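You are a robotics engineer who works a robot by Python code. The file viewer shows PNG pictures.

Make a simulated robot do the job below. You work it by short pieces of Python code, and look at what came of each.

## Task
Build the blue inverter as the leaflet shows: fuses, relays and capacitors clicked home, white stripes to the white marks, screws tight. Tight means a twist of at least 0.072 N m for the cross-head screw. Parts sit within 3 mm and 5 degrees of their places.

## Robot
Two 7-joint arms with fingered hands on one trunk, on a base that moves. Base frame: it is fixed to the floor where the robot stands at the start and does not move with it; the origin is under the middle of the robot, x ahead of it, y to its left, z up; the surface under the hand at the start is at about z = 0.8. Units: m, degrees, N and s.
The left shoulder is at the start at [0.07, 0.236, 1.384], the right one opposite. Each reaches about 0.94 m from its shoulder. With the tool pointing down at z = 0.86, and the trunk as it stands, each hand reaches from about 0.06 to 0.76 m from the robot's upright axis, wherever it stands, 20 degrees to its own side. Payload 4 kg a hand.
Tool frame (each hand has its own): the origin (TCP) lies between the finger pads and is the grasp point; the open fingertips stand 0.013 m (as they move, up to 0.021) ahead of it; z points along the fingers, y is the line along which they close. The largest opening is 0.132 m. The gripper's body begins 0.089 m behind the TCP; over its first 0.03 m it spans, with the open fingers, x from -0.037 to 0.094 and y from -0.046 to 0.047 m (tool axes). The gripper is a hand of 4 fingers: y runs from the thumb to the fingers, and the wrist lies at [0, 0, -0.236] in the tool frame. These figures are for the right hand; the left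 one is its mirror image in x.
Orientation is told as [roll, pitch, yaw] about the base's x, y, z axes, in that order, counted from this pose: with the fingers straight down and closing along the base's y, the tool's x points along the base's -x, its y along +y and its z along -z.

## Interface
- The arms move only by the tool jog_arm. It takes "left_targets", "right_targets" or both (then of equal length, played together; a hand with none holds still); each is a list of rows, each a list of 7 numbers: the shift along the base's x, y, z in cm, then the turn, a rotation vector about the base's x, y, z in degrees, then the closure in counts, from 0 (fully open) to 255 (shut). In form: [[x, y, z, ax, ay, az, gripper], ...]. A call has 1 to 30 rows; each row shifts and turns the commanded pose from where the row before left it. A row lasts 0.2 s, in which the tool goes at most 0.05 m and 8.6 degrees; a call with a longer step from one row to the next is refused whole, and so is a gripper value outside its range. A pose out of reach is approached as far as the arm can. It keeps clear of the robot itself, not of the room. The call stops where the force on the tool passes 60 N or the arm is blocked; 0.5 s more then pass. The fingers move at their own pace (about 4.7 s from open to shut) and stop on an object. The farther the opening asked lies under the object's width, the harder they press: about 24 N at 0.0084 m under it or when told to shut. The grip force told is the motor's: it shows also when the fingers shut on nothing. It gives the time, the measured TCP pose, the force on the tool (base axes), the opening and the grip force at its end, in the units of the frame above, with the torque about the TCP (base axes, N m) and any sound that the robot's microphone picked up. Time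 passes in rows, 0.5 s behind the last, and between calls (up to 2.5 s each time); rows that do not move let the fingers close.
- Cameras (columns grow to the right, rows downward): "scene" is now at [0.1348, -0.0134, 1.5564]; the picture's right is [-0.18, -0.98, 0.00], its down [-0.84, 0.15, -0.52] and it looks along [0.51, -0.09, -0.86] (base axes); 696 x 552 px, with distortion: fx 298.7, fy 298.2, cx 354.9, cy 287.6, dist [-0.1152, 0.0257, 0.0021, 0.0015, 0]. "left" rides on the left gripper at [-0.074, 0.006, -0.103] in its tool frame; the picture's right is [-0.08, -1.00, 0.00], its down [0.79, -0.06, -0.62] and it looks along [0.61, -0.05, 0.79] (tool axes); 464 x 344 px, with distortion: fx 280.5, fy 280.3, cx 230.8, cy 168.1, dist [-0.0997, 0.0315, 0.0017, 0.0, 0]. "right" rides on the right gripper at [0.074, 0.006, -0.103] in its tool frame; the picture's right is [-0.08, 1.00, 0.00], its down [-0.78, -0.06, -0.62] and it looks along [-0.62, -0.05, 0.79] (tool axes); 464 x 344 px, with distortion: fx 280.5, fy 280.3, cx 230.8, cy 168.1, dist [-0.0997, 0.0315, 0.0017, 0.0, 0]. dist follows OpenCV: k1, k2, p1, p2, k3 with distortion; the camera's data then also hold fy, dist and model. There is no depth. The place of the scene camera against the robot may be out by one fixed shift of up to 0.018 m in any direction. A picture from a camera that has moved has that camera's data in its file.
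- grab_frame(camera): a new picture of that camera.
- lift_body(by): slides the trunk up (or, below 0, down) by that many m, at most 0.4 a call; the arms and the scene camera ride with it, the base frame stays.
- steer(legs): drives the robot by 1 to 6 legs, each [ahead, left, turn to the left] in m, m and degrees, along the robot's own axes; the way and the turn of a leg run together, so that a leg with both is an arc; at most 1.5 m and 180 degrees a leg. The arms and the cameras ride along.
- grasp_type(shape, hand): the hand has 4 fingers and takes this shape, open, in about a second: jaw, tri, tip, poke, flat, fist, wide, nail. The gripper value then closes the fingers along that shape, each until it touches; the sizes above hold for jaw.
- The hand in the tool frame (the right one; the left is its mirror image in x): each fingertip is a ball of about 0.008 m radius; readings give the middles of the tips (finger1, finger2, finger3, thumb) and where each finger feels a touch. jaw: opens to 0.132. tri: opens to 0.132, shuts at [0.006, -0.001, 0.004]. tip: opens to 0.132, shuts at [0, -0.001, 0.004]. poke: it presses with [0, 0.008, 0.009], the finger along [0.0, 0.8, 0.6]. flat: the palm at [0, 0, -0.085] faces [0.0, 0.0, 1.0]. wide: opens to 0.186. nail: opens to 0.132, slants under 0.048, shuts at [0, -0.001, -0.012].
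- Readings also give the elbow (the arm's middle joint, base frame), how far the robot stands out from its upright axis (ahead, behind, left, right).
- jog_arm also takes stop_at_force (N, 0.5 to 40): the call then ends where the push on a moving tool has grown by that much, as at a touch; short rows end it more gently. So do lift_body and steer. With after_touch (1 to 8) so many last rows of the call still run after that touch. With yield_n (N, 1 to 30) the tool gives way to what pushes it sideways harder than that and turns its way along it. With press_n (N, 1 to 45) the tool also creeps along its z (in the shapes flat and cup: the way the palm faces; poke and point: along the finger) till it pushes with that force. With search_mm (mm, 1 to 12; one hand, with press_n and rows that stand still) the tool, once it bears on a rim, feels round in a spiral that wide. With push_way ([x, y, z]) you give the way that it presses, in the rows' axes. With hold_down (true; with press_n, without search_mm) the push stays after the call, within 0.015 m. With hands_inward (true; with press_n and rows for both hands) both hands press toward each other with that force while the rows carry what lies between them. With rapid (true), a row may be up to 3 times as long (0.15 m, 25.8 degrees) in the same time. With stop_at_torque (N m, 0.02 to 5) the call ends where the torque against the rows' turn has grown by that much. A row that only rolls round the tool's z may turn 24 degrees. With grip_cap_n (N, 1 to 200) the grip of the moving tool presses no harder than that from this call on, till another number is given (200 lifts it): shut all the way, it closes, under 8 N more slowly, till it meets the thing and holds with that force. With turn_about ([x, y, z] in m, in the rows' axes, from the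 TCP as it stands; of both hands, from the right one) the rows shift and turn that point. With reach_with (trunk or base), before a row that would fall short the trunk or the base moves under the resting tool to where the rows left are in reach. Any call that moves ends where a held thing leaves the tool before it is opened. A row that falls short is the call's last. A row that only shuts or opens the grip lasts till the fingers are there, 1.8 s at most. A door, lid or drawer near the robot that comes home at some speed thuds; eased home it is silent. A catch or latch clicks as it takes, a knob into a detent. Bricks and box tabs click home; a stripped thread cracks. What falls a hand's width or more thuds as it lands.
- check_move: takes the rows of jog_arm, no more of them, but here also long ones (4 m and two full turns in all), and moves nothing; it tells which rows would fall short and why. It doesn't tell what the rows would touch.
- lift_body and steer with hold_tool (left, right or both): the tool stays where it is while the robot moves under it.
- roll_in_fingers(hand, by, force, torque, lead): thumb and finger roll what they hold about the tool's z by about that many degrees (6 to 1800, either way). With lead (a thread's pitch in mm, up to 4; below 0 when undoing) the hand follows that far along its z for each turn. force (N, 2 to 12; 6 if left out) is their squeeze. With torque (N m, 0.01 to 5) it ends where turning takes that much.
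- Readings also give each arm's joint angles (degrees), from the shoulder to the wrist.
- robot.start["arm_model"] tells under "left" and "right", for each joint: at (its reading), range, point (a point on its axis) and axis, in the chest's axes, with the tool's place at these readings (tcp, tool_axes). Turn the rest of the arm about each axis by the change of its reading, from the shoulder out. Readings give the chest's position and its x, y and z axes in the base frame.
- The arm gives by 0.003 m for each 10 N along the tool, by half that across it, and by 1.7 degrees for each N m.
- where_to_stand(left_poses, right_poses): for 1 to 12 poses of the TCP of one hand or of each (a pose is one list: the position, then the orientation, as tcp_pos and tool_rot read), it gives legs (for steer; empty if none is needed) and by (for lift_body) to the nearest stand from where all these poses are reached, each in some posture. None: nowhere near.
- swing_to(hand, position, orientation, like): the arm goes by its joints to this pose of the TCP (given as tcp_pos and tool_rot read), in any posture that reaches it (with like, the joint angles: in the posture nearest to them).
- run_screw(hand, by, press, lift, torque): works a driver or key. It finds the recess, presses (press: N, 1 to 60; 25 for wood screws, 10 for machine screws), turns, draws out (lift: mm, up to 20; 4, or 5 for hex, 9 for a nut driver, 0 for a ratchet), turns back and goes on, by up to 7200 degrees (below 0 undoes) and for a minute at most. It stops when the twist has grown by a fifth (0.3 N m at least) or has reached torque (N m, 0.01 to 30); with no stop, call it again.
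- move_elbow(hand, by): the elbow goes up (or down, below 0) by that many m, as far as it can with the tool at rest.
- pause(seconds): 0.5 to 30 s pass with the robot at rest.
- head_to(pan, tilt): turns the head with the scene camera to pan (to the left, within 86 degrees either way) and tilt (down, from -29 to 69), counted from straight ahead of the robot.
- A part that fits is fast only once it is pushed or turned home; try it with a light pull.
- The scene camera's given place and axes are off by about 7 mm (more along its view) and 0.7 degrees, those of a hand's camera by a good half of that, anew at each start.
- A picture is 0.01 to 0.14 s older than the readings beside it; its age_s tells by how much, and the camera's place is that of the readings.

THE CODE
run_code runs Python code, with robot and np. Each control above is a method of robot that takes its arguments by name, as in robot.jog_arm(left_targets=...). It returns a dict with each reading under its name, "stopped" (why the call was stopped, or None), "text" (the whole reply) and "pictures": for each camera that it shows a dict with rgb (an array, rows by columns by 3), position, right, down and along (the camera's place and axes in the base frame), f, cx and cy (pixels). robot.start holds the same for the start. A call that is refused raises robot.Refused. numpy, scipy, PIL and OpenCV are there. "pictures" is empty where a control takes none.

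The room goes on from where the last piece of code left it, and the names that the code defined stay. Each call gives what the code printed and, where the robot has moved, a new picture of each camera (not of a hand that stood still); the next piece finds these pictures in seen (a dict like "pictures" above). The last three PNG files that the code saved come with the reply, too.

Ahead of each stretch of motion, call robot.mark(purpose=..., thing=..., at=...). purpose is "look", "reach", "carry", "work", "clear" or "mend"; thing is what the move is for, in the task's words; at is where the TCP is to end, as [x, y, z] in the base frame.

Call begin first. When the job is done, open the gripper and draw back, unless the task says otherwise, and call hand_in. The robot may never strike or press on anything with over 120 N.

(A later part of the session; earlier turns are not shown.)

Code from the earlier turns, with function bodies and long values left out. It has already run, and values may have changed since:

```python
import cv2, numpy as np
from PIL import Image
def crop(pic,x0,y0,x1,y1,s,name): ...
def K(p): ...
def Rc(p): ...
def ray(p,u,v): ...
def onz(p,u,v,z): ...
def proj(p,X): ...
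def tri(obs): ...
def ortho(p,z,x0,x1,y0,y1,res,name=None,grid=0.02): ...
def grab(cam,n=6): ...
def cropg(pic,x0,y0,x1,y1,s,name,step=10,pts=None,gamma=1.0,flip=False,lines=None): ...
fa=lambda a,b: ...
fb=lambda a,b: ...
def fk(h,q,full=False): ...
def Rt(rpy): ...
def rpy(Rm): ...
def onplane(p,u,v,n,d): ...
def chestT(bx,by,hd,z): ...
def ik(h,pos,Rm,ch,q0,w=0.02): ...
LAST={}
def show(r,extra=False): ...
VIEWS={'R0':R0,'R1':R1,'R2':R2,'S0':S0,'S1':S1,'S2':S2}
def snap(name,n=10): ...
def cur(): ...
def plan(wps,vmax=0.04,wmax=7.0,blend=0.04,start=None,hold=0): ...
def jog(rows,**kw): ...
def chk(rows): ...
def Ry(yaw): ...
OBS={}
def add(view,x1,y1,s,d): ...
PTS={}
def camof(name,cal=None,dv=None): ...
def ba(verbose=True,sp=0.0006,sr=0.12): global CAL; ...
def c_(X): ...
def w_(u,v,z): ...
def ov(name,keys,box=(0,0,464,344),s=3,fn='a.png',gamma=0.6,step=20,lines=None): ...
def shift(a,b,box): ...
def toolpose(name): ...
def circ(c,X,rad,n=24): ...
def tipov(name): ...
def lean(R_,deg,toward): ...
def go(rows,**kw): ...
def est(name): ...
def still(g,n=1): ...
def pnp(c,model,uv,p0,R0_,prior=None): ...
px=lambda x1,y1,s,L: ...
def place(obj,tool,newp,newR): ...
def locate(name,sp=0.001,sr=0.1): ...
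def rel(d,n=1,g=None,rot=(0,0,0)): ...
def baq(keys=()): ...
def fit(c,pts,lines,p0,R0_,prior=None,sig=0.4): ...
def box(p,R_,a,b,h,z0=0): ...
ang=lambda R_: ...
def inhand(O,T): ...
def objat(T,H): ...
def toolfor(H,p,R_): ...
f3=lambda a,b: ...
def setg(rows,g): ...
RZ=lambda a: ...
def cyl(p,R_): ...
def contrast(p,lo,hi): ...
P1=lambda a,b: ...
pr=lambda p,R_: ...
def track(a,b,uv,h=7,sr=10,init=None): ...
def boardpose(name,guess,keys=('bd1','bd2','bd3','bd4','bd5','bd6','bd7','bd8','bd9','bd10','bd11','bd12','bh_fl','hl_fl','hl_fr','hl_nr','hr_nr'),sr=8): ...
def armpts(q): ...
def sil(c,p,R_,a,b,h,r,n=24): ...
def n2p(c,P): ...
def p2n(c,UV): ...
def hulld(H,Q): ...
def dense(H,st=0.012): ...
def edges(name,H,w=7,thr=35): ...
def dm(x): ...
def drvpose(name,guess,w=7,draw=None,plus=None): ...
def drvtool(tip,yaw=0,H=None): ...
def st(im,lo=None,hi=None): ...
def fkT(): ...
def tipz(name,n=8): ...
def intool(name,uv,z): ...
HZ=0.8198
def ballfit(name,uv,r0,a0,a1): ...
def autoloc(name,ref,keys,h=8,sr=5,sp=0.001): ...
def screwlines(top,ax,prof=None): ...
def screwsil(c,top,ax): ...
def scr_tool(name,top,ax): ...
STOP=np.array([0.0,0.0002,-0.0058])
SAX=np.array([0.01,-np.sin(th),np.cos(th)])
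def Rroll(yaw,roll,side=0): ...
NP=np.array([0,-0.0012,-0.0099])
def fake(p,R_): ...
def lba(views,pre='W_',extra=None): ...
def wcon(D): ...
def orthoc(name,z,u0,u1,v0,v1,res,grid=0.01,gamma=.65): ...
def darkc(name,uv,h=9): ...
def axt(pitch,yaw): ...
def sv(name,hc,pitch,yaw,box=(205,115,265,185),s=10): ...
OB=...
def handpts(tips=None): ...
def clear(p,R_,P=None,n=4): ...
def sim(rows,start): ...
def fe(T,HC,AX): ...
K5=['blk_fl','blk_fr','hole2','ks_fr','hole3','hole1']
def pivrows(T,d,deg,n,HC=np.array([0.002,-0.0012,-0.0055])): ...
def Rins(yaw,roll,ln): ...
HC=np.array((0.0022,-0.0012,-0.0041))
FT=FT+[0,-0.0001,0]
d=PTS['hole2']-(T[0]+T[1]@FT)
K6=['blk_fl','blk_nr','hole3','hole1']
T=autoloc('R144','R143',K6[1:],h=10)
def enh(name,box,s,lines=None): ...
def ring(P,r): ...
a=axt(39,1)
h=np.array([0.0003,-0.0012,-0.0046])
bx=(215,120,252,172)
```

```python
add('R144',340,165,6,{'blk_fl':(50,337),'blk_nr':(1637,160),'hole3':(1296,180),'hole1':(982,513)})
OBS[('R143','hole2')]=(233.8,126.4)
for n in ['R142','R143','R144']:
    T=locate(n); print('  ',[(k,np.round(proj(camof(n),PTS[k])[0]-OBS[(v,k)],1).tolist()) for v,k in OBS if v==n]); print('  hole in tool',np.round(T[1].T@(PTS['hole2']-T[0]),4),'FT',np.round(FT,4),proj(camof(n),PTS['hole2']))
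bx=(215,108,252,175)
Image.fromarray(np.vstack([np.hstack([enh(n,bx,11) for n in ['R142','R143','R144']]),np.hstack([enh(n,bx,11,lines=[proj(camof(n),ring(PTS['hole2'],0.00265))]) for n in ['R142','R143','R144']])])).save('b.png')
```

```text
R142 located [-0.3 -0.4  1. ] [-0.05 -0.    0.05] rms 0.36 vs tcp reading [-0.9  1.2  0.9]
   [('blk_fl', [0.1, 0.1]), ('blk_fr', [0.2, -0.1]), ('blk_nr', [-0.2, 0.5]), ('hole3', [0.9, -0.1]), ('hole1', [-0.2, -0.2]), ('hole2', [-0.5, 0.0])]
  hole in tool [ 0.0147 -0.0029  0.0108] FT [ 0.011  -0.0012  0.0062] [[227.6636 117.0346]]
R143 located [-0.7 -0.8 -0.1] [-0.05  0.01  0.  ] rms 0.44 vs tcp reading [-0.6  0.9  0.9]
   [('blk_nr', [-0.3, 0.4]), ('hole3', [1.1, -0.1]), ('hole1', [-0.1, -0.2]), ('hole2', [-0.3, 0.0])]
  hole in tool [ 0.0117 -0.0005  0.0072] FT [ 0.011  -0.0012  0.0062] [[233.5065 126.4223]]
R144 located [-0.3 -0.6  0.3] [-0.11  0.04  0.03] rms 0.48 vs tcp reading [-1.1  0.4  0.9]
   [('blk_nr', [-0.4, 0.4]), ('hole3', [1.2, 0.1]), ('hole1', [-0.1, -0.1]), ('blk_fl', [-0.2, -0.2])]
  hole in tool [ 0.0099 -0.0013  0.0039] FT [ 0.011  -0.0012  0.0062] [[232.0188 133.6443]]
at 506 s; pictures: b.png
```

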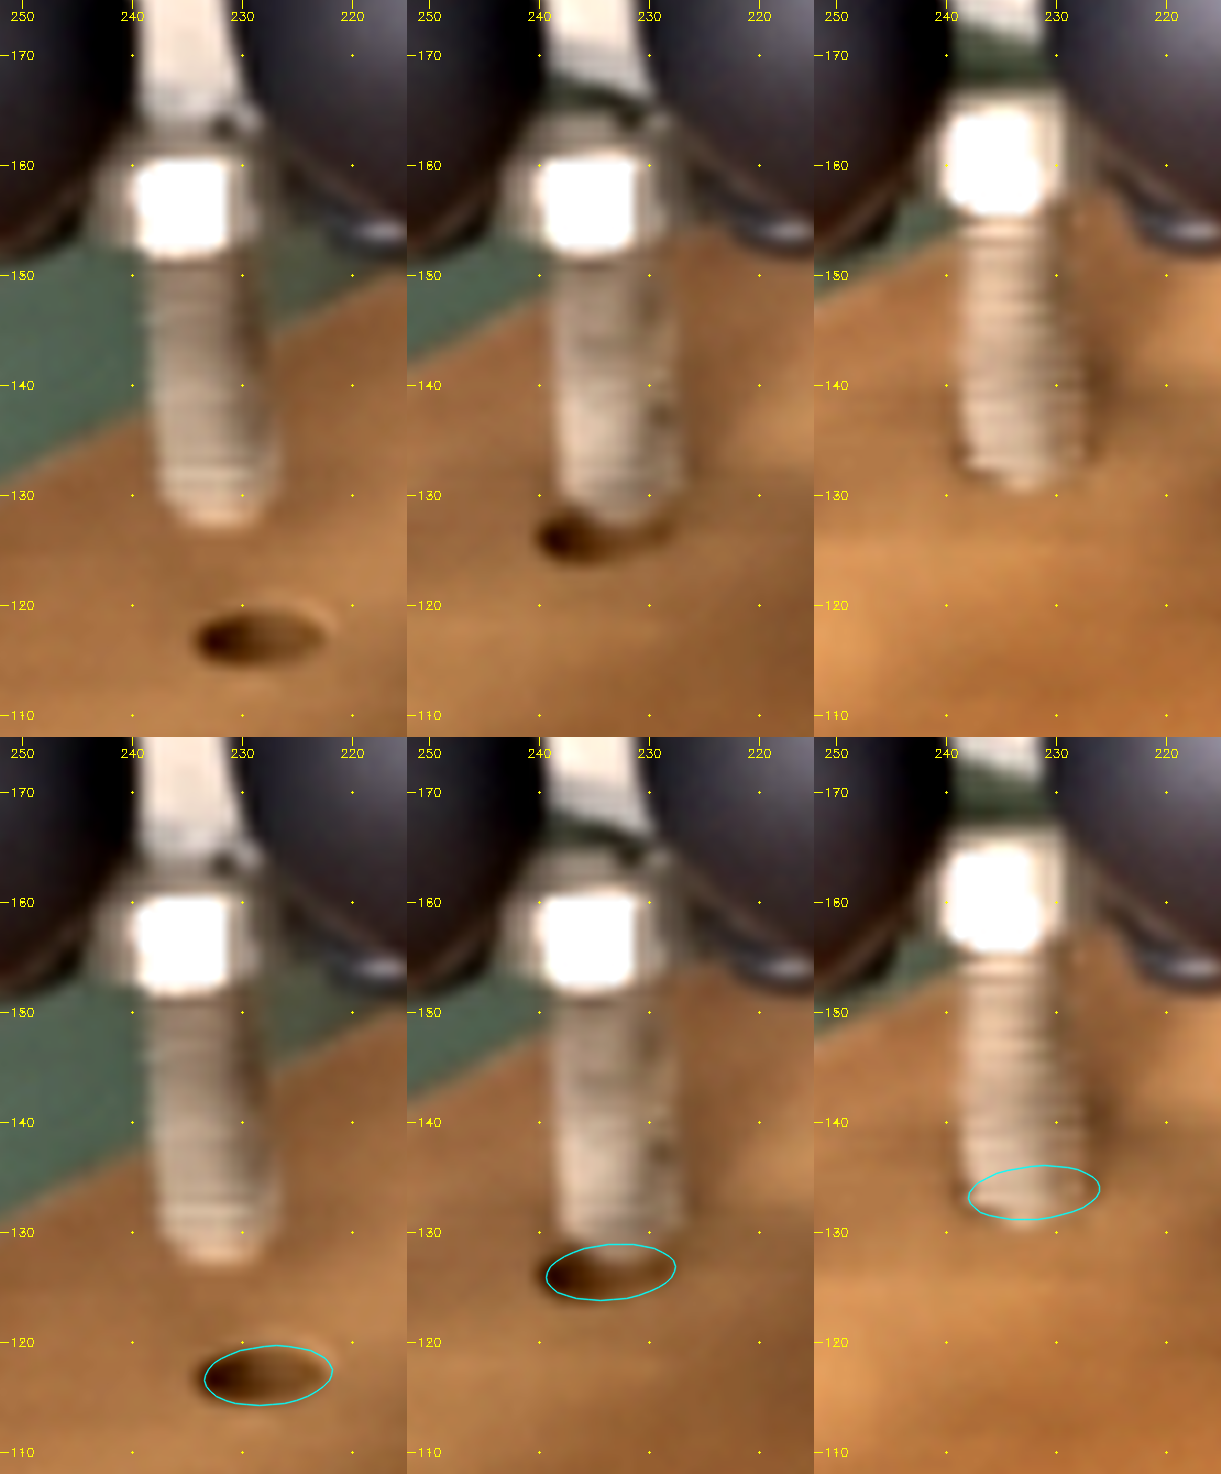

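```python
T=toolpose('R144'); XC=T[1][:,0]*[1,1,0]; XC/=np.linalg.norm(XC)
hp=T[1].T@(PTS['hole2']-T[0])
r=jog(pivrows(T,-0.0005*XC,-5,5,HC=hp)+rel([0,0,-0.001],3),stop_at_force=2)
snap('R145',20); T=autoloc('R145','R144',K6,h=10); print('  hole in tool',np.round(T[1].T@(PTS['hole2']-T[0]),4))
Image.fromarray(np.hstack([enh('R144',bx,12),enh('R145',bx,12),enh('R145',bx,12,lines=[proj(camof('R145'),ring(PTS['hole2'],0.00265))])])).save('b.png')
```

```text
end [('f1', 'table', np.float64(6.2)), ('f2', 'block', np.float64(9.9)), ('th', 'block', np.float64(10.4)), ('thm', 'block', np.float64(12.1))]
t 507.8 stop None | tcp [0.8051, -0.1005, 0.8184] [2.6, -39.8, -34.4] F [0.2, 0.6, 0.1] T [0.01, 0.0, -0.01] open 0.0031 gf 2.5
   q [-4.5, 108.2, -33.0, 111.4, -51.6, -35.5, 97.6] elbow [0.5343, -0.1886, 1.2595] v -0.318 chest [0.0596, 0.1451, 1.17]
   >> right_touch: [-, [0.0001, 0.0023, -0.0033], -, [-0.0011, -0.0063, -0.0043]]
   >> right joints allow a turn about the tool's z of: [80.0, -290.0]
   >> stops so far: 1
skip blk_fl 0.73
R145 located [-0.5  0.5  0.7] [-0.02 -0.    0.01] rms 0.43 vs tcp reading [-0.2  1.8  1.5]
  hole in tool [ 0.0085 -0.001   0.0027]
at 508 s; pictures: scene, right, b.png
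```

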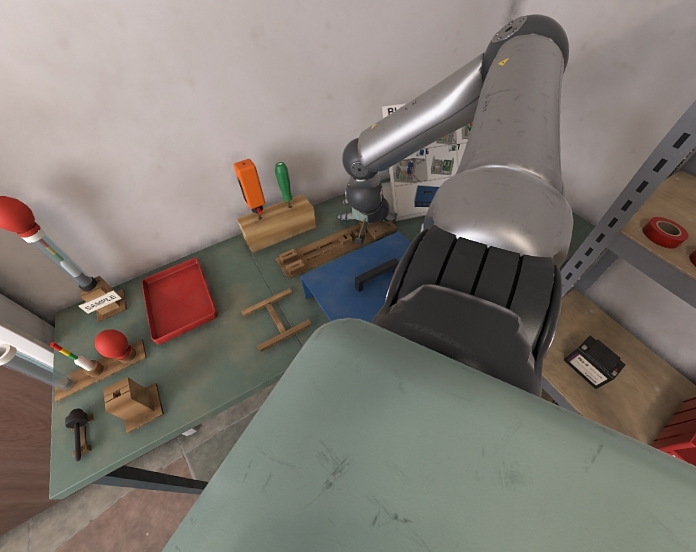

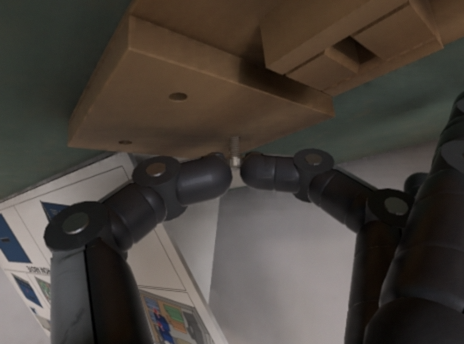

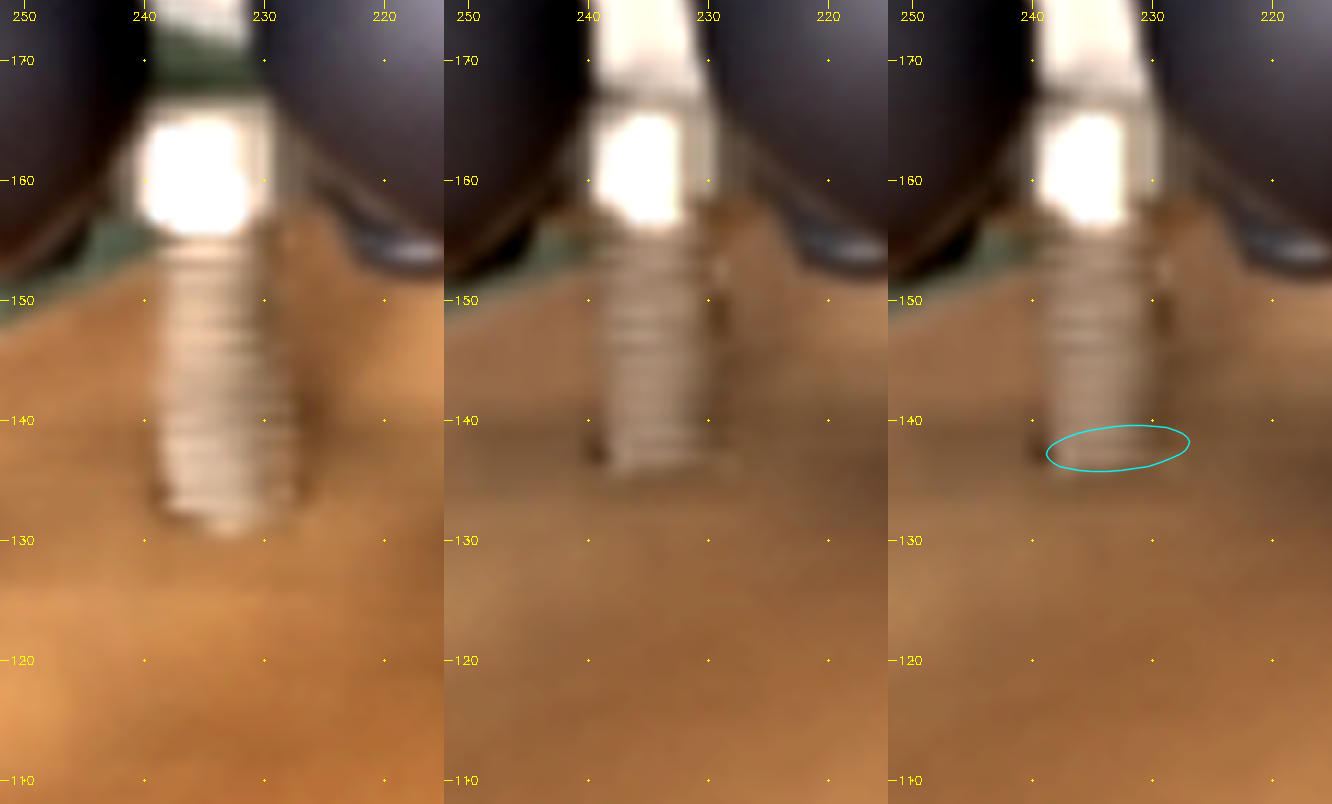

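```python
T=toolpose('R145'); h=np.array([0.0003,-0.0012,-0.0043]); print('head offset toward camera',(T[0]+T[1]@h-PTS['hole2'])@XC)
r=jog(pivrows(T,0.0018*XC+[0,0,-0.003],4,8,HC=h),stop_at_force=2.5)
snap('R146',20); T=autoloc('R146','R145',K6[1:],h=10); print('  hole in tool',np.round(T[1].T@(PTS['hole2']-T[0]),4))
Image.fromarray(np.hstack([enh('R145',bx,12),enh('R146',bx,12),enh('R146',bx,12,lines=[proj(camof('R146'),ring(PTS['hole2'],0.00265))])])).save('b.png')
```

```text
head offset toward camera -0.0018276708774160272
end [('f1', 'table', np.float64(3.3)), ('f2', 'block', np.float64(5.4)), ('th', 'block', np.float64(5.8)), ('thm', 'block', np.float64(7.7))]
t 509.8 stop None | tcp [0.8034, -0.0995, 0.8161] [2.0, -36.0, -34.0] F [1.0, 1.7, 1.0] T [-0.02, -0.02, -0.02] open 0.0032 gf 3.2
   q [-3.4, 108.9, -33.8, 110.1, -50.9, -29.8, 96.0] elbow [0.5312, -0.1886, 1.2652] v -0.317 chest [0.0595, 0.1453, 1.17]
   >> right_touch: [-, [0.0, 0.003, -0.0046], -, [-0.0017, -0.0055, -0.0039]]
   >> right joints allow a turn about the tool's z of: [80.0, -290.0]
   >> stops so far: 1
R146 located [-1.  -0.3  0.2] [-0.04  0.01  0.02] rms 0.25 vs tcp reading [-0.4  1.4  1.4]
  hole in tool [ 0.0054 -0.0004  0.0025]
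at 510 s; pictures: scene, right, b.png
```

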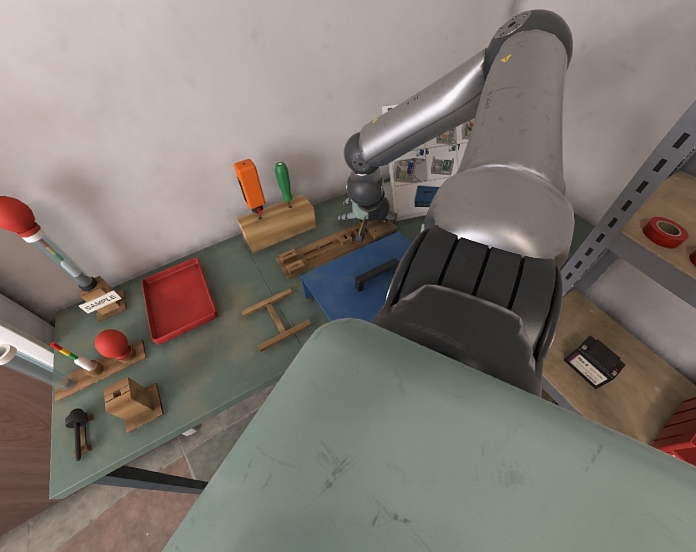

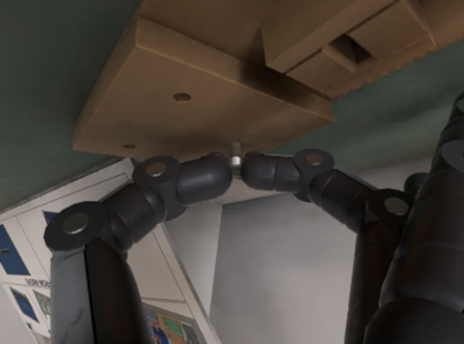

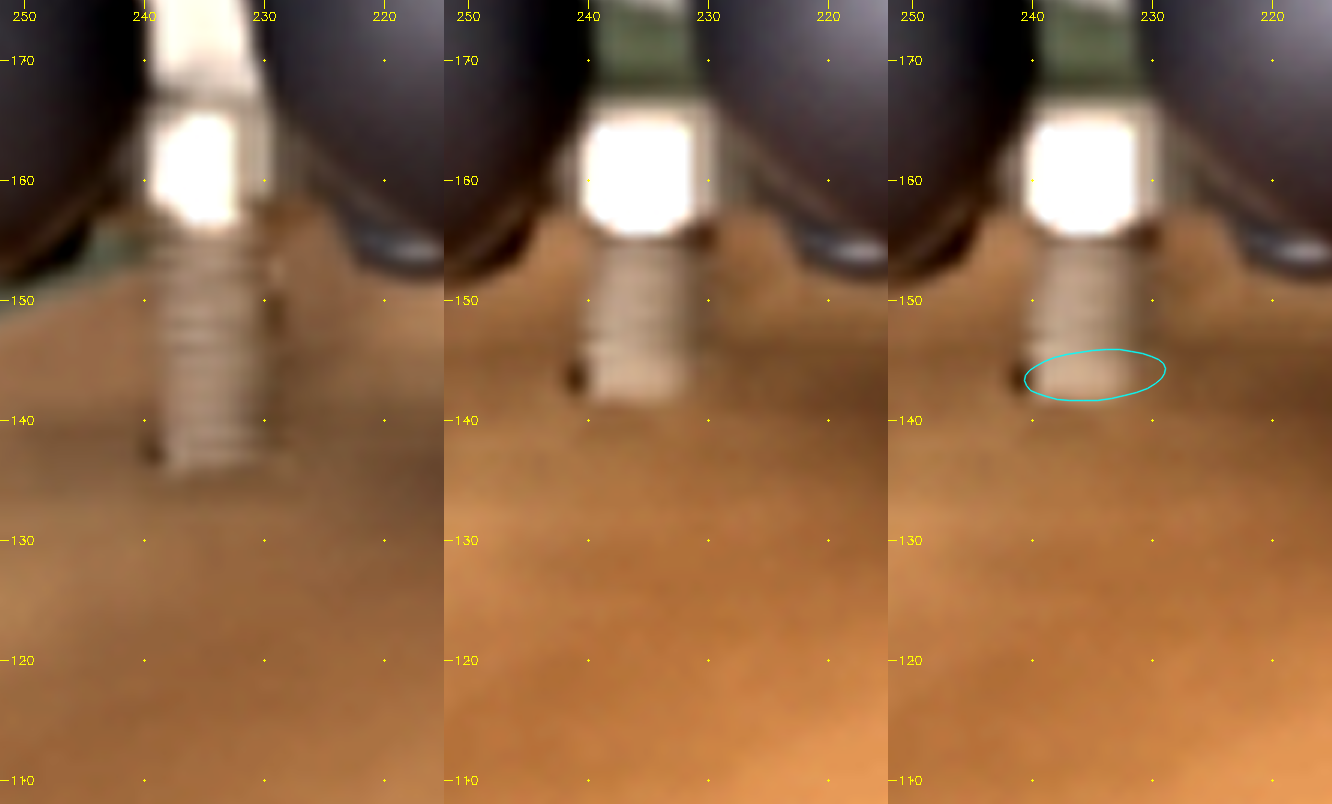

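```python
r=jog(still(222,1))
T=toolpose('R146'); print(NP,HZ)
Rk_=Rroll(-40,7); hd2=np.r_[PTS['hole2'][:2],HZ]; pk=hd2-Rk_@NP; print(np.round(c_(pk),4))
rows=plan([(pk+[0,0,0.005],Rk_,None)],vmax=0.01,wmax=5,start=T); print([clear(p,R_,n=1)[0] for p,R_ in sim(rows,T)])
if not r['stopped']: r=go(rows,stop_at_force=3)
snap('R147'); ov('R147',K5+['blk_nl','blk_nr',hd2],(60,20,380,240),4,fn='a.png')
```

```text
t 511.3 stop None | tcp [0.8033, -0.1001, 0.816] [2.1, -35.9, -34.1] F [0.3, -0.2, -0.7] T [-0.02, 0.02, 0.01] open 0.0171 gf 0.2
   q [-3.4, 108.9, -33.8, 110.0, -50.9, -29.8, 95.9] elbow [0.5322, -0.1886, 1.2652] v -0.317 chest [0.0596, 0.1451, 1.17]
   >> right_mean force: [0.06, 0.16, 0.42]
   >> right joints allow a turn about the tool's z of: [80.0, -290.0]
   >> stops so far: 1
[ 0.     -0.0012 -0.0099] 0.8198
[ 0.7475 -0.3058  0.8101]
[('th', 'block', np.float64(5.6)), ('th', 'block', np.float64(5.6)), ('th', 'block', np.float64(5.5)), ('th', 'block', np.float64(5.3)), ('th', 'block', np.float64(5.1)), ('th', 'block', np.float64(4.9)), ('th', 'block', np.float64(4.6)), ('th', 'block', np.float64(4.2)), ('th', 'block', np.float64(3.9)), ('th', 'block', np.float64(3.8))]
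t 513.7 stop None | tcp [0.8023, -0.0961, 0.8133] [7.0, 0.2, -40.2] F [0.2, 0.0, -0.5] T [0.01, 0.0, 0.0] open 0.0176 gf 0.1
   q [2.6, 107.2, -37.2, 85.7, -49.2, 20.8, 83.2] elbow [0.526, -0.1962, 1.257] v -0.323 chest [0.06, 0.1448, 1.17]
   >> right joints allow a turn about the tool's z of: [90.0, -310.0]
   >> stops so far: 1
at 514 s; pictures: scene, right, a.png
```

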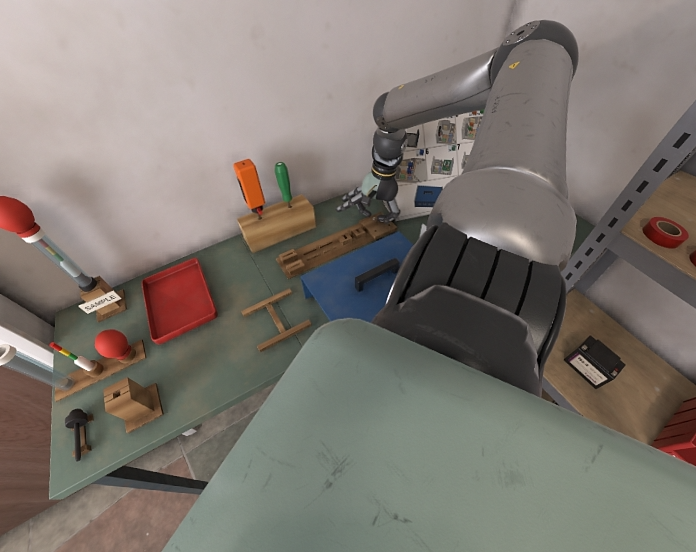

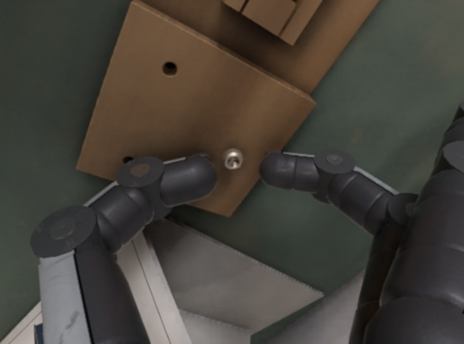

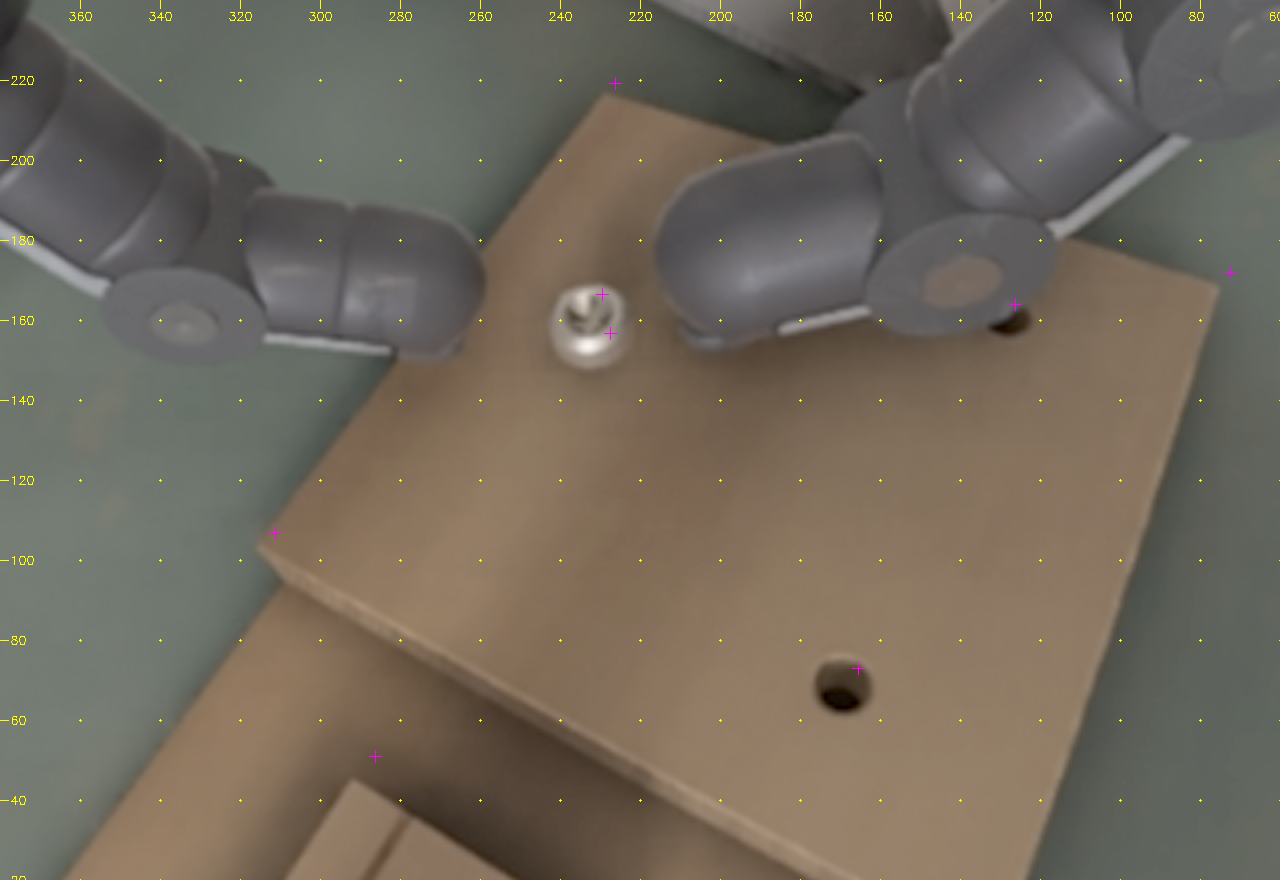

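```python
add('R147',380,240,4,{'blk_fl':(257,546),'blk_fr':(604,91),'blk_nr':(1220,285),'hole1':(843,684),'hole3':(1008,319),'ks_fr':(352,778)})
T=locate('R147',sp=0.002); print(np.round(T[1].T@(hd2-T[0]),4),proj(camof('R147'),hd2),(380-589/4,240-312/4))
tips6=VIEWS['R127']['tips']; P6=handpts(tips6); Po=handpts(VIEWS['R130']['tips'])
FOOTs=np.array([0.0002,-0.0076,0.0076])
ch=(np.array(LAST['chest position']),np.array(LAST['chest axes']).T); q0=np.array(LAST['right_joint angles'])
for yaw in [-75,-90,-105,-120,-135,100,110,120,130]:
  for roll in [24,30]:
    R_=Rroll(yaw,roll); p=PTS['Hnl']-R_@FOOTs-[0,0,0.0055]
    q,e,pts=ik('right',p,R_,ch,np.r_[q0[:6],np.clip(q0[6]-(yaw+40)-50,-160,160)])
    print(yaw,roll,[(a,b,float(d)) for a,b,d in clear(p,R_,P6,3)],[(a,b,float(d)) for a,b,d in clear(p+[0,0,.001],R_,Po,3)],np.round(q),round(e,4),np.round(c_(pts[3]),3))
```

```text
R147 located [ 0.2 -2.4 -0.4] [-0.05  0.02  0.05] rms 0.49 vs tcp reading [0.4 0.4 0.5]
[ 0.001  -0.0015 -0.0062] [[233.3108 163.3711]] (232.75, 162.0)
-75 24 [('wrist', 'post', -21.2), ('f3', 'hsl', -7.8), ('th', 'board', 2.2)] [('wrist', 'post', -21.2), ('f2m', 'hsl', -1.8), ('f2', 'hsl', 0.2)] [  42.  144. -123.  110.    6.   18.   94.] 0.0001 [ 0.215 -0.34   1.355]
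-75 30 [('wrist', 'post', -21.1), ('body', 'post', -8.1), ('f3', 'hsl', -2.3)] [('wrist', 'post', -21.1), ('body', 'post', -8.1), ('th', 'board', -0.5)] [  44.  144. -129.  110.   15.   18.   93.] 0.0001 [ 0.207 -0.343  1.349]
-90 24 [('f1', 'hsl', -0.3), ('f2m', 'hsl', 1.8), ('th', 'board', 2.2)] [('f2m', 'hsl', -2.9), ('f2', 'hsl', -0.9), ('th', 'board', 0.2)] [  39.  144. -122.  115.    6.    9.  108.] 0.0001 [ 0.224 -0.335  1.365]
-90 30 [('th', 'board', 1.0), ('f1', 'hsl', 2.3), ('wrist', 'post', 3.2)] [('th', 'board', -0.8), ('f2m', 'hsl', 1.7), ('th', 'base', 3.2)] [  40.  144. -128.  115.   16.    6.  106.] 0.0001 [ 0.217 -0.337  1.36 ]
-105 24 [('f1', 'hsl', -10.8), ('f3', 'hsr', -9.5), ('th', 'board', 2.0)] [('th', 'board', -0.1), ('f2m', 'hsl', -0.0), ('f2', 'hsl', 2.0)] [  37.  144. -120.  119.    3.    0.  124.] 0.0001 [ 0.232 -0.332  1.372]
-105 30 [('f1', 'hsl', -3.1), ('f3', 'hsr', -2.2), ('th', 'board', 0.7)] [('th', 'board', -1.5), ('thm', 'base', 2.8), ('th', 'base', 2.9)] [  38.  144. -125.  121.   12.   -5.  120.] 0.0001 [ 0.226 -0.333  1.368]
-120 24 [('f3', 'hsr', -10.1), ('th', 'board', 1.8), ('f1', 'hsl', 2.3)] [('th', 'board', -0.1), ('thm', 'base', 3.7), ('f2m', 'hsl', 4.4)] [  37.  144. -115.  121.   -5.   -7.  140.] 0.0001 [ 0.234 -0.331  1.373]
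-120 30 [('f3', 'hsr', -2.3), ('th', 'board', 0.0), ('thm', 'base', 0.9)] [('th', 'board', -1.8), ('thm', 'base', 0.2), ('th', 'base', 2.2)] [  37.  144. -120.  124.    3.  -15.  136.] 0.0001 [ 0.231 -0.332  1.371]
-135 24 [('f1', 'hsr', -4.5), ('thm', 'relays', -0.2), ('th', 'relays', 1.8)] [('thm', 'relays', -0.7), ('th', 'board', -0.0), ('f3', 'rwall', 0.7)] [  41.  144. -110.  123.  -18.  -13.  157.] 0.0 [ 0.226 -0.337  1.363]
-135 30 [('thm', 'relays', -0.5), ('th', 'board', 0.6), ('thm', 'base', 0.9)] [('th', 'board', -1.4), ('thm', 'relays', -0.6), ('thm', 'base', -0.2)] [  41.  144. -113.  126.  -13.  -22.  155.] 0.0 [ 0.224 -0.338  1.362]
100 24 [('thp', 'hsl', -12.5), ('thm', 'hsl', -11.0), ('th', 'hsl', -5.6)] [('thp', 'hsl', -12.5), ('thm', 'hsl', -11.2), ('th', 'hsl', -6.6)] [ 11. 122. -86.  92. -44.  38. -77.] 0.0 [ 0.398 -0.334  1.326]
100 30 [('thp', 'hsl', -13.0), ('thm', 'hsl', -11.3), ('th', 'hsl', -6.3)] [('thp', 'hsl', -13.0), ('thm', 'hsl', -11.5), ('th', 'hsl', -6.7)] [  2. 119. -80.  88. -48.  43. -78.] 0.0 [ 0.428 -0.328  1.309]
110 24 [('thm', 'hsl', -2.4), ('thp', 'hsl', -1.8), ('thm', 'board', -1.5)] [('thm', 'hsl', -2.3), ('thm', 'board', -2.2), ('thp', 'hsl', -1.8)] [ 10. 124. -85.  96. -44.  33. -84.] 0.0 [ 0.398 -0.33   1.333]
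110 30 [('thm', 'board', -4.9), ('th', 'board', -2.9), ('thm', 'hsl', -2.5)] [('thm', 'board', -6.0), ('th', 'board', -4.0), ('thm', 'hsl', -2.2)] [  1. 120. -78.  92. -48.  36. -84.] 0.0 [ 0.428 -0.323  1.318]
120 24 [('thm', 'board', -1.5), ('th', 'board', 0.5), ('thm', 'hsl', 3.2)] [('thm', 'board', -2.2), ('th', 'board', -0.2), ('thm', 'base', 3.6)] [ 10. 125. -84.  99. -43.  28. -91.] 0.0 [ 0.397 -0.327  1.34 ]
120 30 [('thm', 'board', -4.9), ('th', 'board', -2.9), ('thm', 'base', 0.9)] [('thm', 'board', -6.0), ('th', 'board', -4.0), ('thm', 'base', -0.2)] [  1. 122. -77.  96. -48.  30. -90.] 0.0 [ 0.426 -0.319  1.327]
130 24 [('thp', 'relays', -2.7), ('thm', 'board', -1.4), ('thm', 'relays', -1.2)] [('thp', 'relays', -2.7), ('thm', 'relays', -1.9), ('thm', 'board', -1.7)] [ 10. 126. -83. 103. -43.  22. -98.] 0.0 [ 0.394 -0.324  1.347]
130 30 [('thm', 'board', -4.6), ('thp', 'relays', -3.8), ('th', 'board', -2.6)] [('thm', 'board', -4.9), ('thp', 'relays', -3.8), ('th', 'board', -3.3)] [  2. 123. -77. 101. -47.  23. -96.] 0.0 [ 0.423 -0.316  1.336]
at 514 s; pictures: none, as the robot has not moved
```

```python
robot.mark(purpose='reach',thing='third screw standing in the block',at=[float(x) for x in pk])
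T=toolpose('R147'); h3=onz(camof('R147'),232.75,162.0,HZ); h3=(h3+hd2)/2
d=h3-T[1]@NP-T[0]; print(d)
r=jog(rel([d[0],d[1],-0.001],2)+rel([0,0,-0.003],4),stop_at_force=2.0)
snap('R148'); T=autoloc('R148','R147',['blk_fl','blk_fr','blk_nr','hole1'],h=10,sr=7,sp=0.002); print(np.round(T[1].T@(h3-T[0]),4),T[0][2])
Image.fromarray(np.vstack([cropg(VIEWS[n],180,135,300,200,8,None,10,gamma=.5,flip=True) for n in ['R120','R148']])).save('a.png')
for n,(a,b) in [('R124',(355,950)),('R124',(0,912)),('R125',(180,930)),('R112',(0,985)),('R112',(380,1029))]:
    c=camof(n); o=c_(c['position']); dd=c_(ray(c,464-a/3,344-b/3)); print(n,np.round(o[:2],3),'v of post edge at u=0.30,0.32,0.34:',[round(o[1]+dd[1]/dd[0]*(u-o[0]),4) for u in(0.28,0.30,0.32,0.34)])
```

```text
[-0.001   0.001  -0.0037]
t 515.2 stop None | tcp [0.8036, -0.0953, 0.8118] [6.9, 0.1, -40.2] F [-0.3, -0.1, 1.6] T [-0.06, 0.03, 0.0] open 0.0176 gf 0.0
   q [2.5, 106.9, -37.0, 85.8, -49.1, 20.3, 83.3] elbow [0.5281, -0.195, 1.2554] v -0.323 chest [0.0596, 0.145, 1.17]
   >> right_touch: [-, -, -, [0.0012, -0.0192, -0.004]]
   >> right joints allow a turn about the tool's z of: [90.0, -310.0]
   >> stops so far: 1
R148 located [-0.4 -0.3 -0.2] [-0.03  0.03  0.02] rms 0.21 vs tcp reading [-1.5  0.9  0.1]
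[ 0.0001 -0.0019 -0.0082] 0.811852418519182
R124 [ 0.585 -0.644] v of post edge at u=0.30,0.32,0.34: [np.float64(-0.49), np.float64(-0.5001), np.float64(-0.5102), np.float64(-0.5203)]
R124 [ 0.585 -0.644] v of post edge at u=0.30,0.32,0.34: [np.float64(-0.4917), np.float64(-0.5017), np.float64(-0.5118), np.float64(-0.5218)]
R125 [ 0.585 -0.644] v of post edge at u=0.30,0.32,0.34: [np.float64(-0.4897), np.float64(-0.4998), np.float64(-0.5099), np.float64(-0.52)]
R112 [ 0.6  -0.56] v of post edge at u=0.30,0.32,0.34: [np.float64(-0.5035), np.float64(-0.5071), np.float64(-0.5106), np.float64(-0.5141)]
R112 [ 0.6  -0.56] v of post edge at u=0.30,0.32,0.34: [np.float64(-0.5003), np.float64(-0.504), np.float64(-0.5078), np.float64(-0.5115)]
at 515 s; pictures: scene, a.png
```

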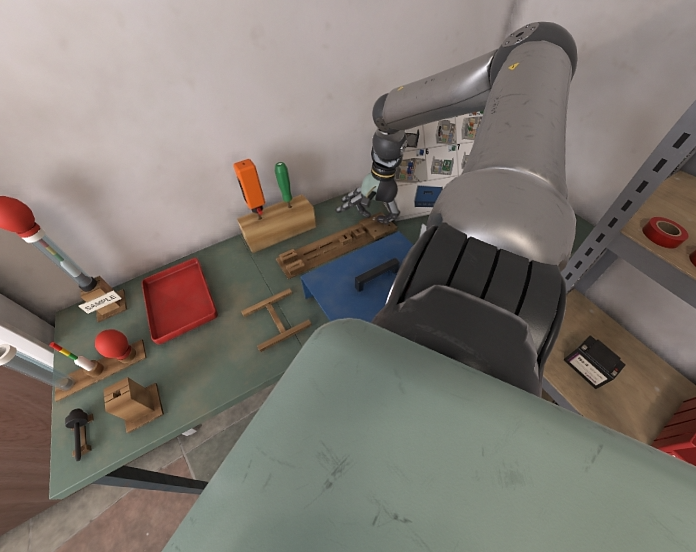

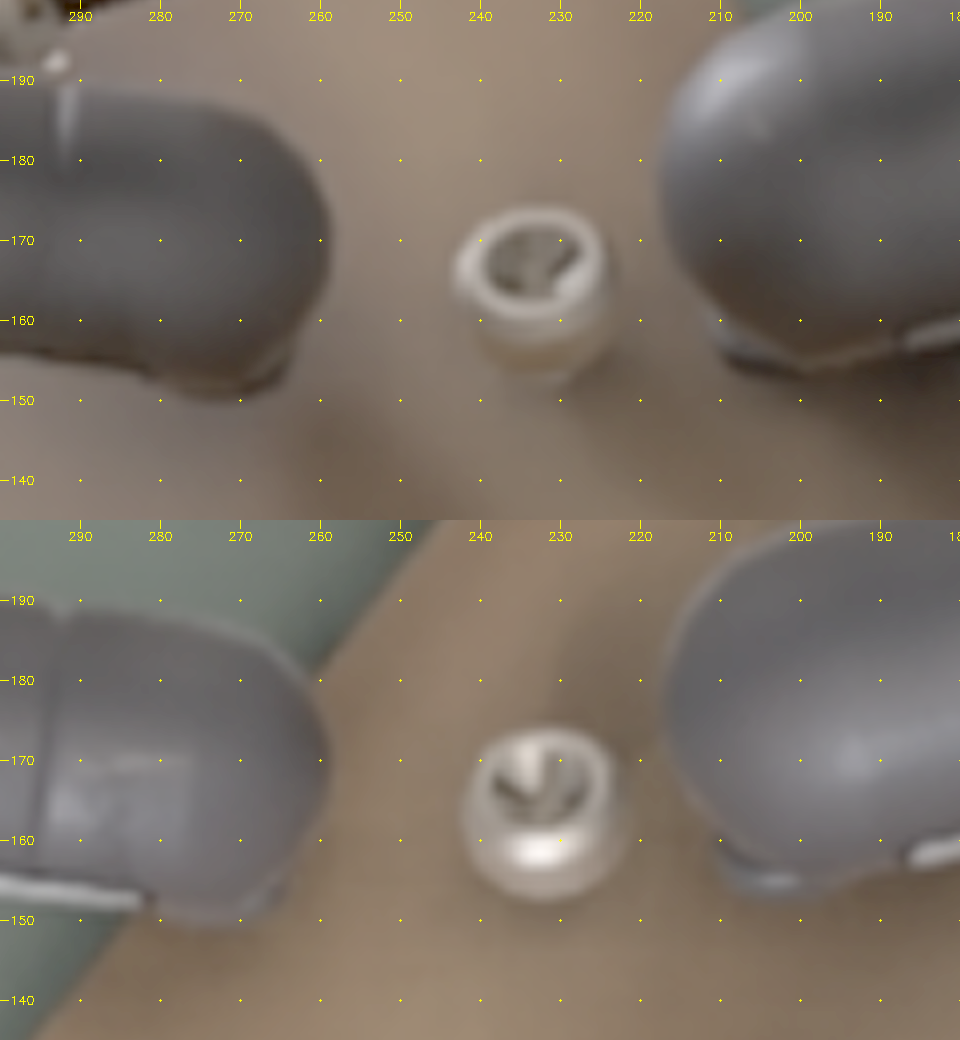

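```python
r=jog(still(255,1),grip_cap_n=6)
robot.mark(purpose='carry',thing='third screw to the near left hole of the circuit board',at=[float(x) for x in PTS['Hnl']+[0,0,0.005]])
if not r['stopped']: r=jog(rel([0,0,0.004],8)+rel([0,0,0.004],6)+rel([0,0,0.006],7))
snap('R149'); print(LAST['right_fingertips'])
Image.fromarray(np.hstack([cropg(VIEWS[n],205,130,255,180,10,None,10,gamma=.6,flip=True,lines=l) for n,l in [('R123',None),('R149',None),('R149',scr_tool('R149',STOP,SAX))]])).save('a.png')
```

```text
t 516.7 stop None | tcp [0.8038, -0.0954, 0.812] [7.0, 0.1, -40.2] F [1.2, 0.4, 2.8] T [0.0, 0.0, 0.03] open 0.0047 gf 3.6
   q [2.5, 106.9, -37.1, 85.7, -49.1, 20.3, 83.3] elbow [0.5281, -0.195, 1.2554] v -0.323 chest [0.0595, 0.145, 1.17]
   >> right_mean force: [-0.03, -0.44, 1.58]
   >> right_touch: [-, [0.001, 0.0025, -0.0065], -, [0.0023, -0.0062, -0.0089]]
   >> right joints allow a turn about the tool's z of: [90.0, -310.0]
   >> stops so far: 1
t 521.4 stop None | tcp [0.8015, -0.0957, 0.8243] [6.9, 0.1, -40.2] F [0.5, 0.1, -0.2] T [0.02, 0.03, 0.01] open 0.0035 gf 2.5
   q [2.6, 109.1, -37.6, 86.9, -48.6, 21.8, 84.3] elbow [0.5248, -0.1943, 1.2655] v -0.321 chest [0.0598, 0.1449, 1.1702]
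   >> right_touch: [-, [0.0024, 0.0017, -0.0039], -, [0.002, -0.0052, -0.0093]]
   >> right joints allow a turn about the tool's z of: [90.0, -310.0]
   >> stops so far: 1
[[0.0239, 0.0929, -0.0041], [0.0003, 0.0082, -0.011], [-0.0232, 0.0906, -0.0033], [0.0003, -0.0122, -0.0133]]
at 521 s; pictures: scene, right, a.png
```

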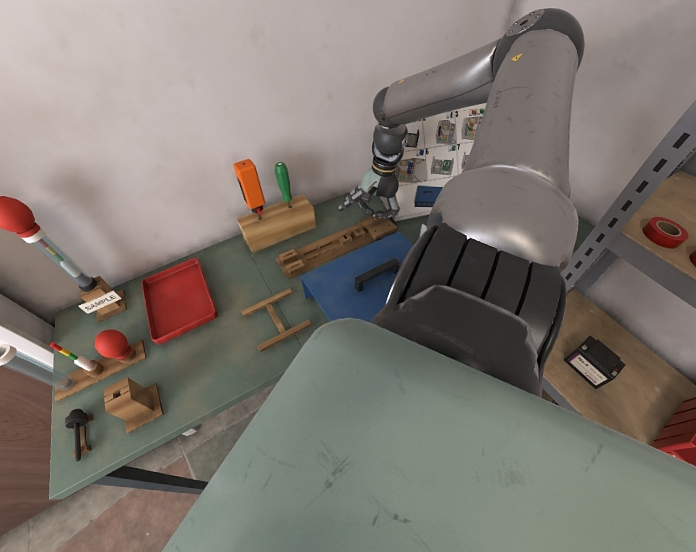

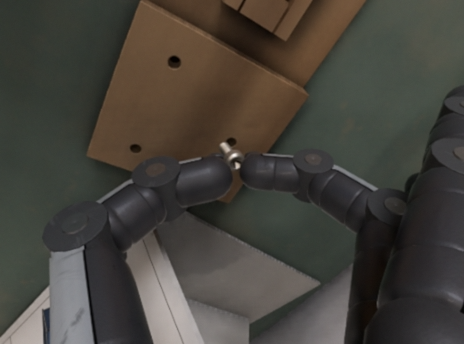

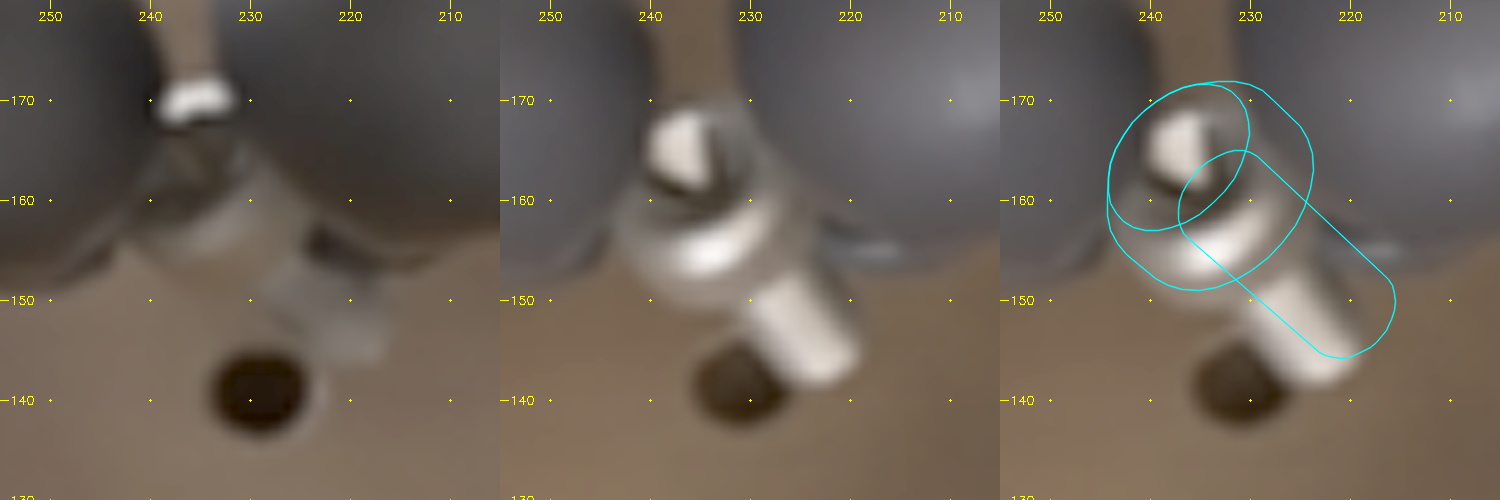

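```python
def fitscr(name,topuv,footuv,xtop=0.0007):
    T=toolpose(name); c=camof(name)
    A=onplane(c,*topuv,T[1][:,0],T[1][:,0]@T[0]+xtop); dd=ray(c,*footuv); o=c['position']; t0=(A-o)@dd; h=np.linalg.norm(o+dd*t0-A); B=o+dd*(t0+np.sqrt(0.0157**2-h*h))
    A=T[1].T@(A-T[0]); B=T[1].T@(B-T[0]); return A,(B-A)/0.0157,B
S3,A3,F3=fitscr('R149',(236.2,163.3),(224.0,146.0)); print(S3,A3,F3)
Image.fromarray(np.hstack([cropg(VIEWS[n],205,130,255,180,10,None,10,gamma=.6,flip=True,lines=l) for n,l in [('R149',None),('R149',scr_tool('R149',S3,A3))]])).save('a.png')
OB['post']=((0.27,0.319),(-0.56,-0.509),(0,2.0)); P3=handpts(); res=[]
for yaw in [112,115,118,121,124]:
  for roll in [16,20]:
   for side in [0,3,-3]:
    R_=Rroll(yaw,roll,side); p=PTS['Hnl']-R_@F3-[0,0,0.0055]
    a=[x for x in clear(p,R_,P3,9)+clear(p+[0,0,.001],R_,Po,9)]
    m=[(x,y,float(d)) for x,y,d in sorted([t for t in a if t[1] not in('board','base')],key=lambda t:t[2])[:4]]
    res.append((m[0][2],yaw,roll,side,m,float(min(t[2] for t in a if t[1]=='board'))))
for x in sorted(res,reverse=True)[:8]: print(x)
Image.fromarray(np.hstack([orthoc('R130',0.853,0.39,0.53,-0.59,-0.40,0.0002),orthoc('R113',0.853,0.39,0.53,-0.59,-0.40,0.0002)])).save('b.png')
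```

```text
[ 0.0007 -0.0002 -0.0059] [-0.0207 -0.3578  0.9336] [ 0.0004 -0.0058  0.0088]
(5.6, 124, 16, 0, [('thm', 'hsl', 5.6), ('thp', 'relays', 6.2), ('f3', 'post', 6.2), ('thm', 'hsl', 6.2)], 2.5)
(5.0, 121, 20, -3, [('thp', 'relays', 5.0), ('thm', 'hsl', 5.0), ('thp', 'relays', 5.3), ('thm', 'hsl', 5.7)], 0.7)
(5.0, 121, 16, -3, [('thm', 'hsl', 5.0), ('thm', 'hsl', 5.4), ('th', 'hsl', 6.8), ('thp', 'relays', 6.9)], 2.5)
(4.9, 124, 20, 3, [('thm', 'hsl', 4.9), ('thp', 'relays', 5.6), ('thm', 'hsl', 5.8), ('thp', 'relays', 5.9)], 0.8)
(4.4, 124, 16, -3, [('thp', 'relays', 4.4), ('thp', 'relays', 4.9), ('thm', 'relays', 5.6), ('thm', 'relays', 5.7)], 2.5)
(4.1, 124, 16, 3, [('f3', 'post', 4.1), ('thm', 'hsl', 4.6), ('thm', 'hsl', 5.3), ('th', 'hsl', 6.4)], 2.5)
(4.1, 121, 20, 0, [('thm', 'hsl', 4.1), ('thm', 'hsl', 4.8), ('th', 'hsl', 5.8), ('th', 'hsl', 6.0)], 0.8)
(3.9, 124, 20, 0, [('thp', 'relays', 3.9), ('thp', 'relays', 4.2), ('thm', 'relays', 5.1), ('thm', 'relays', 5.2)], 0.8)
at 521 s; pictures: a.png, b.png
```

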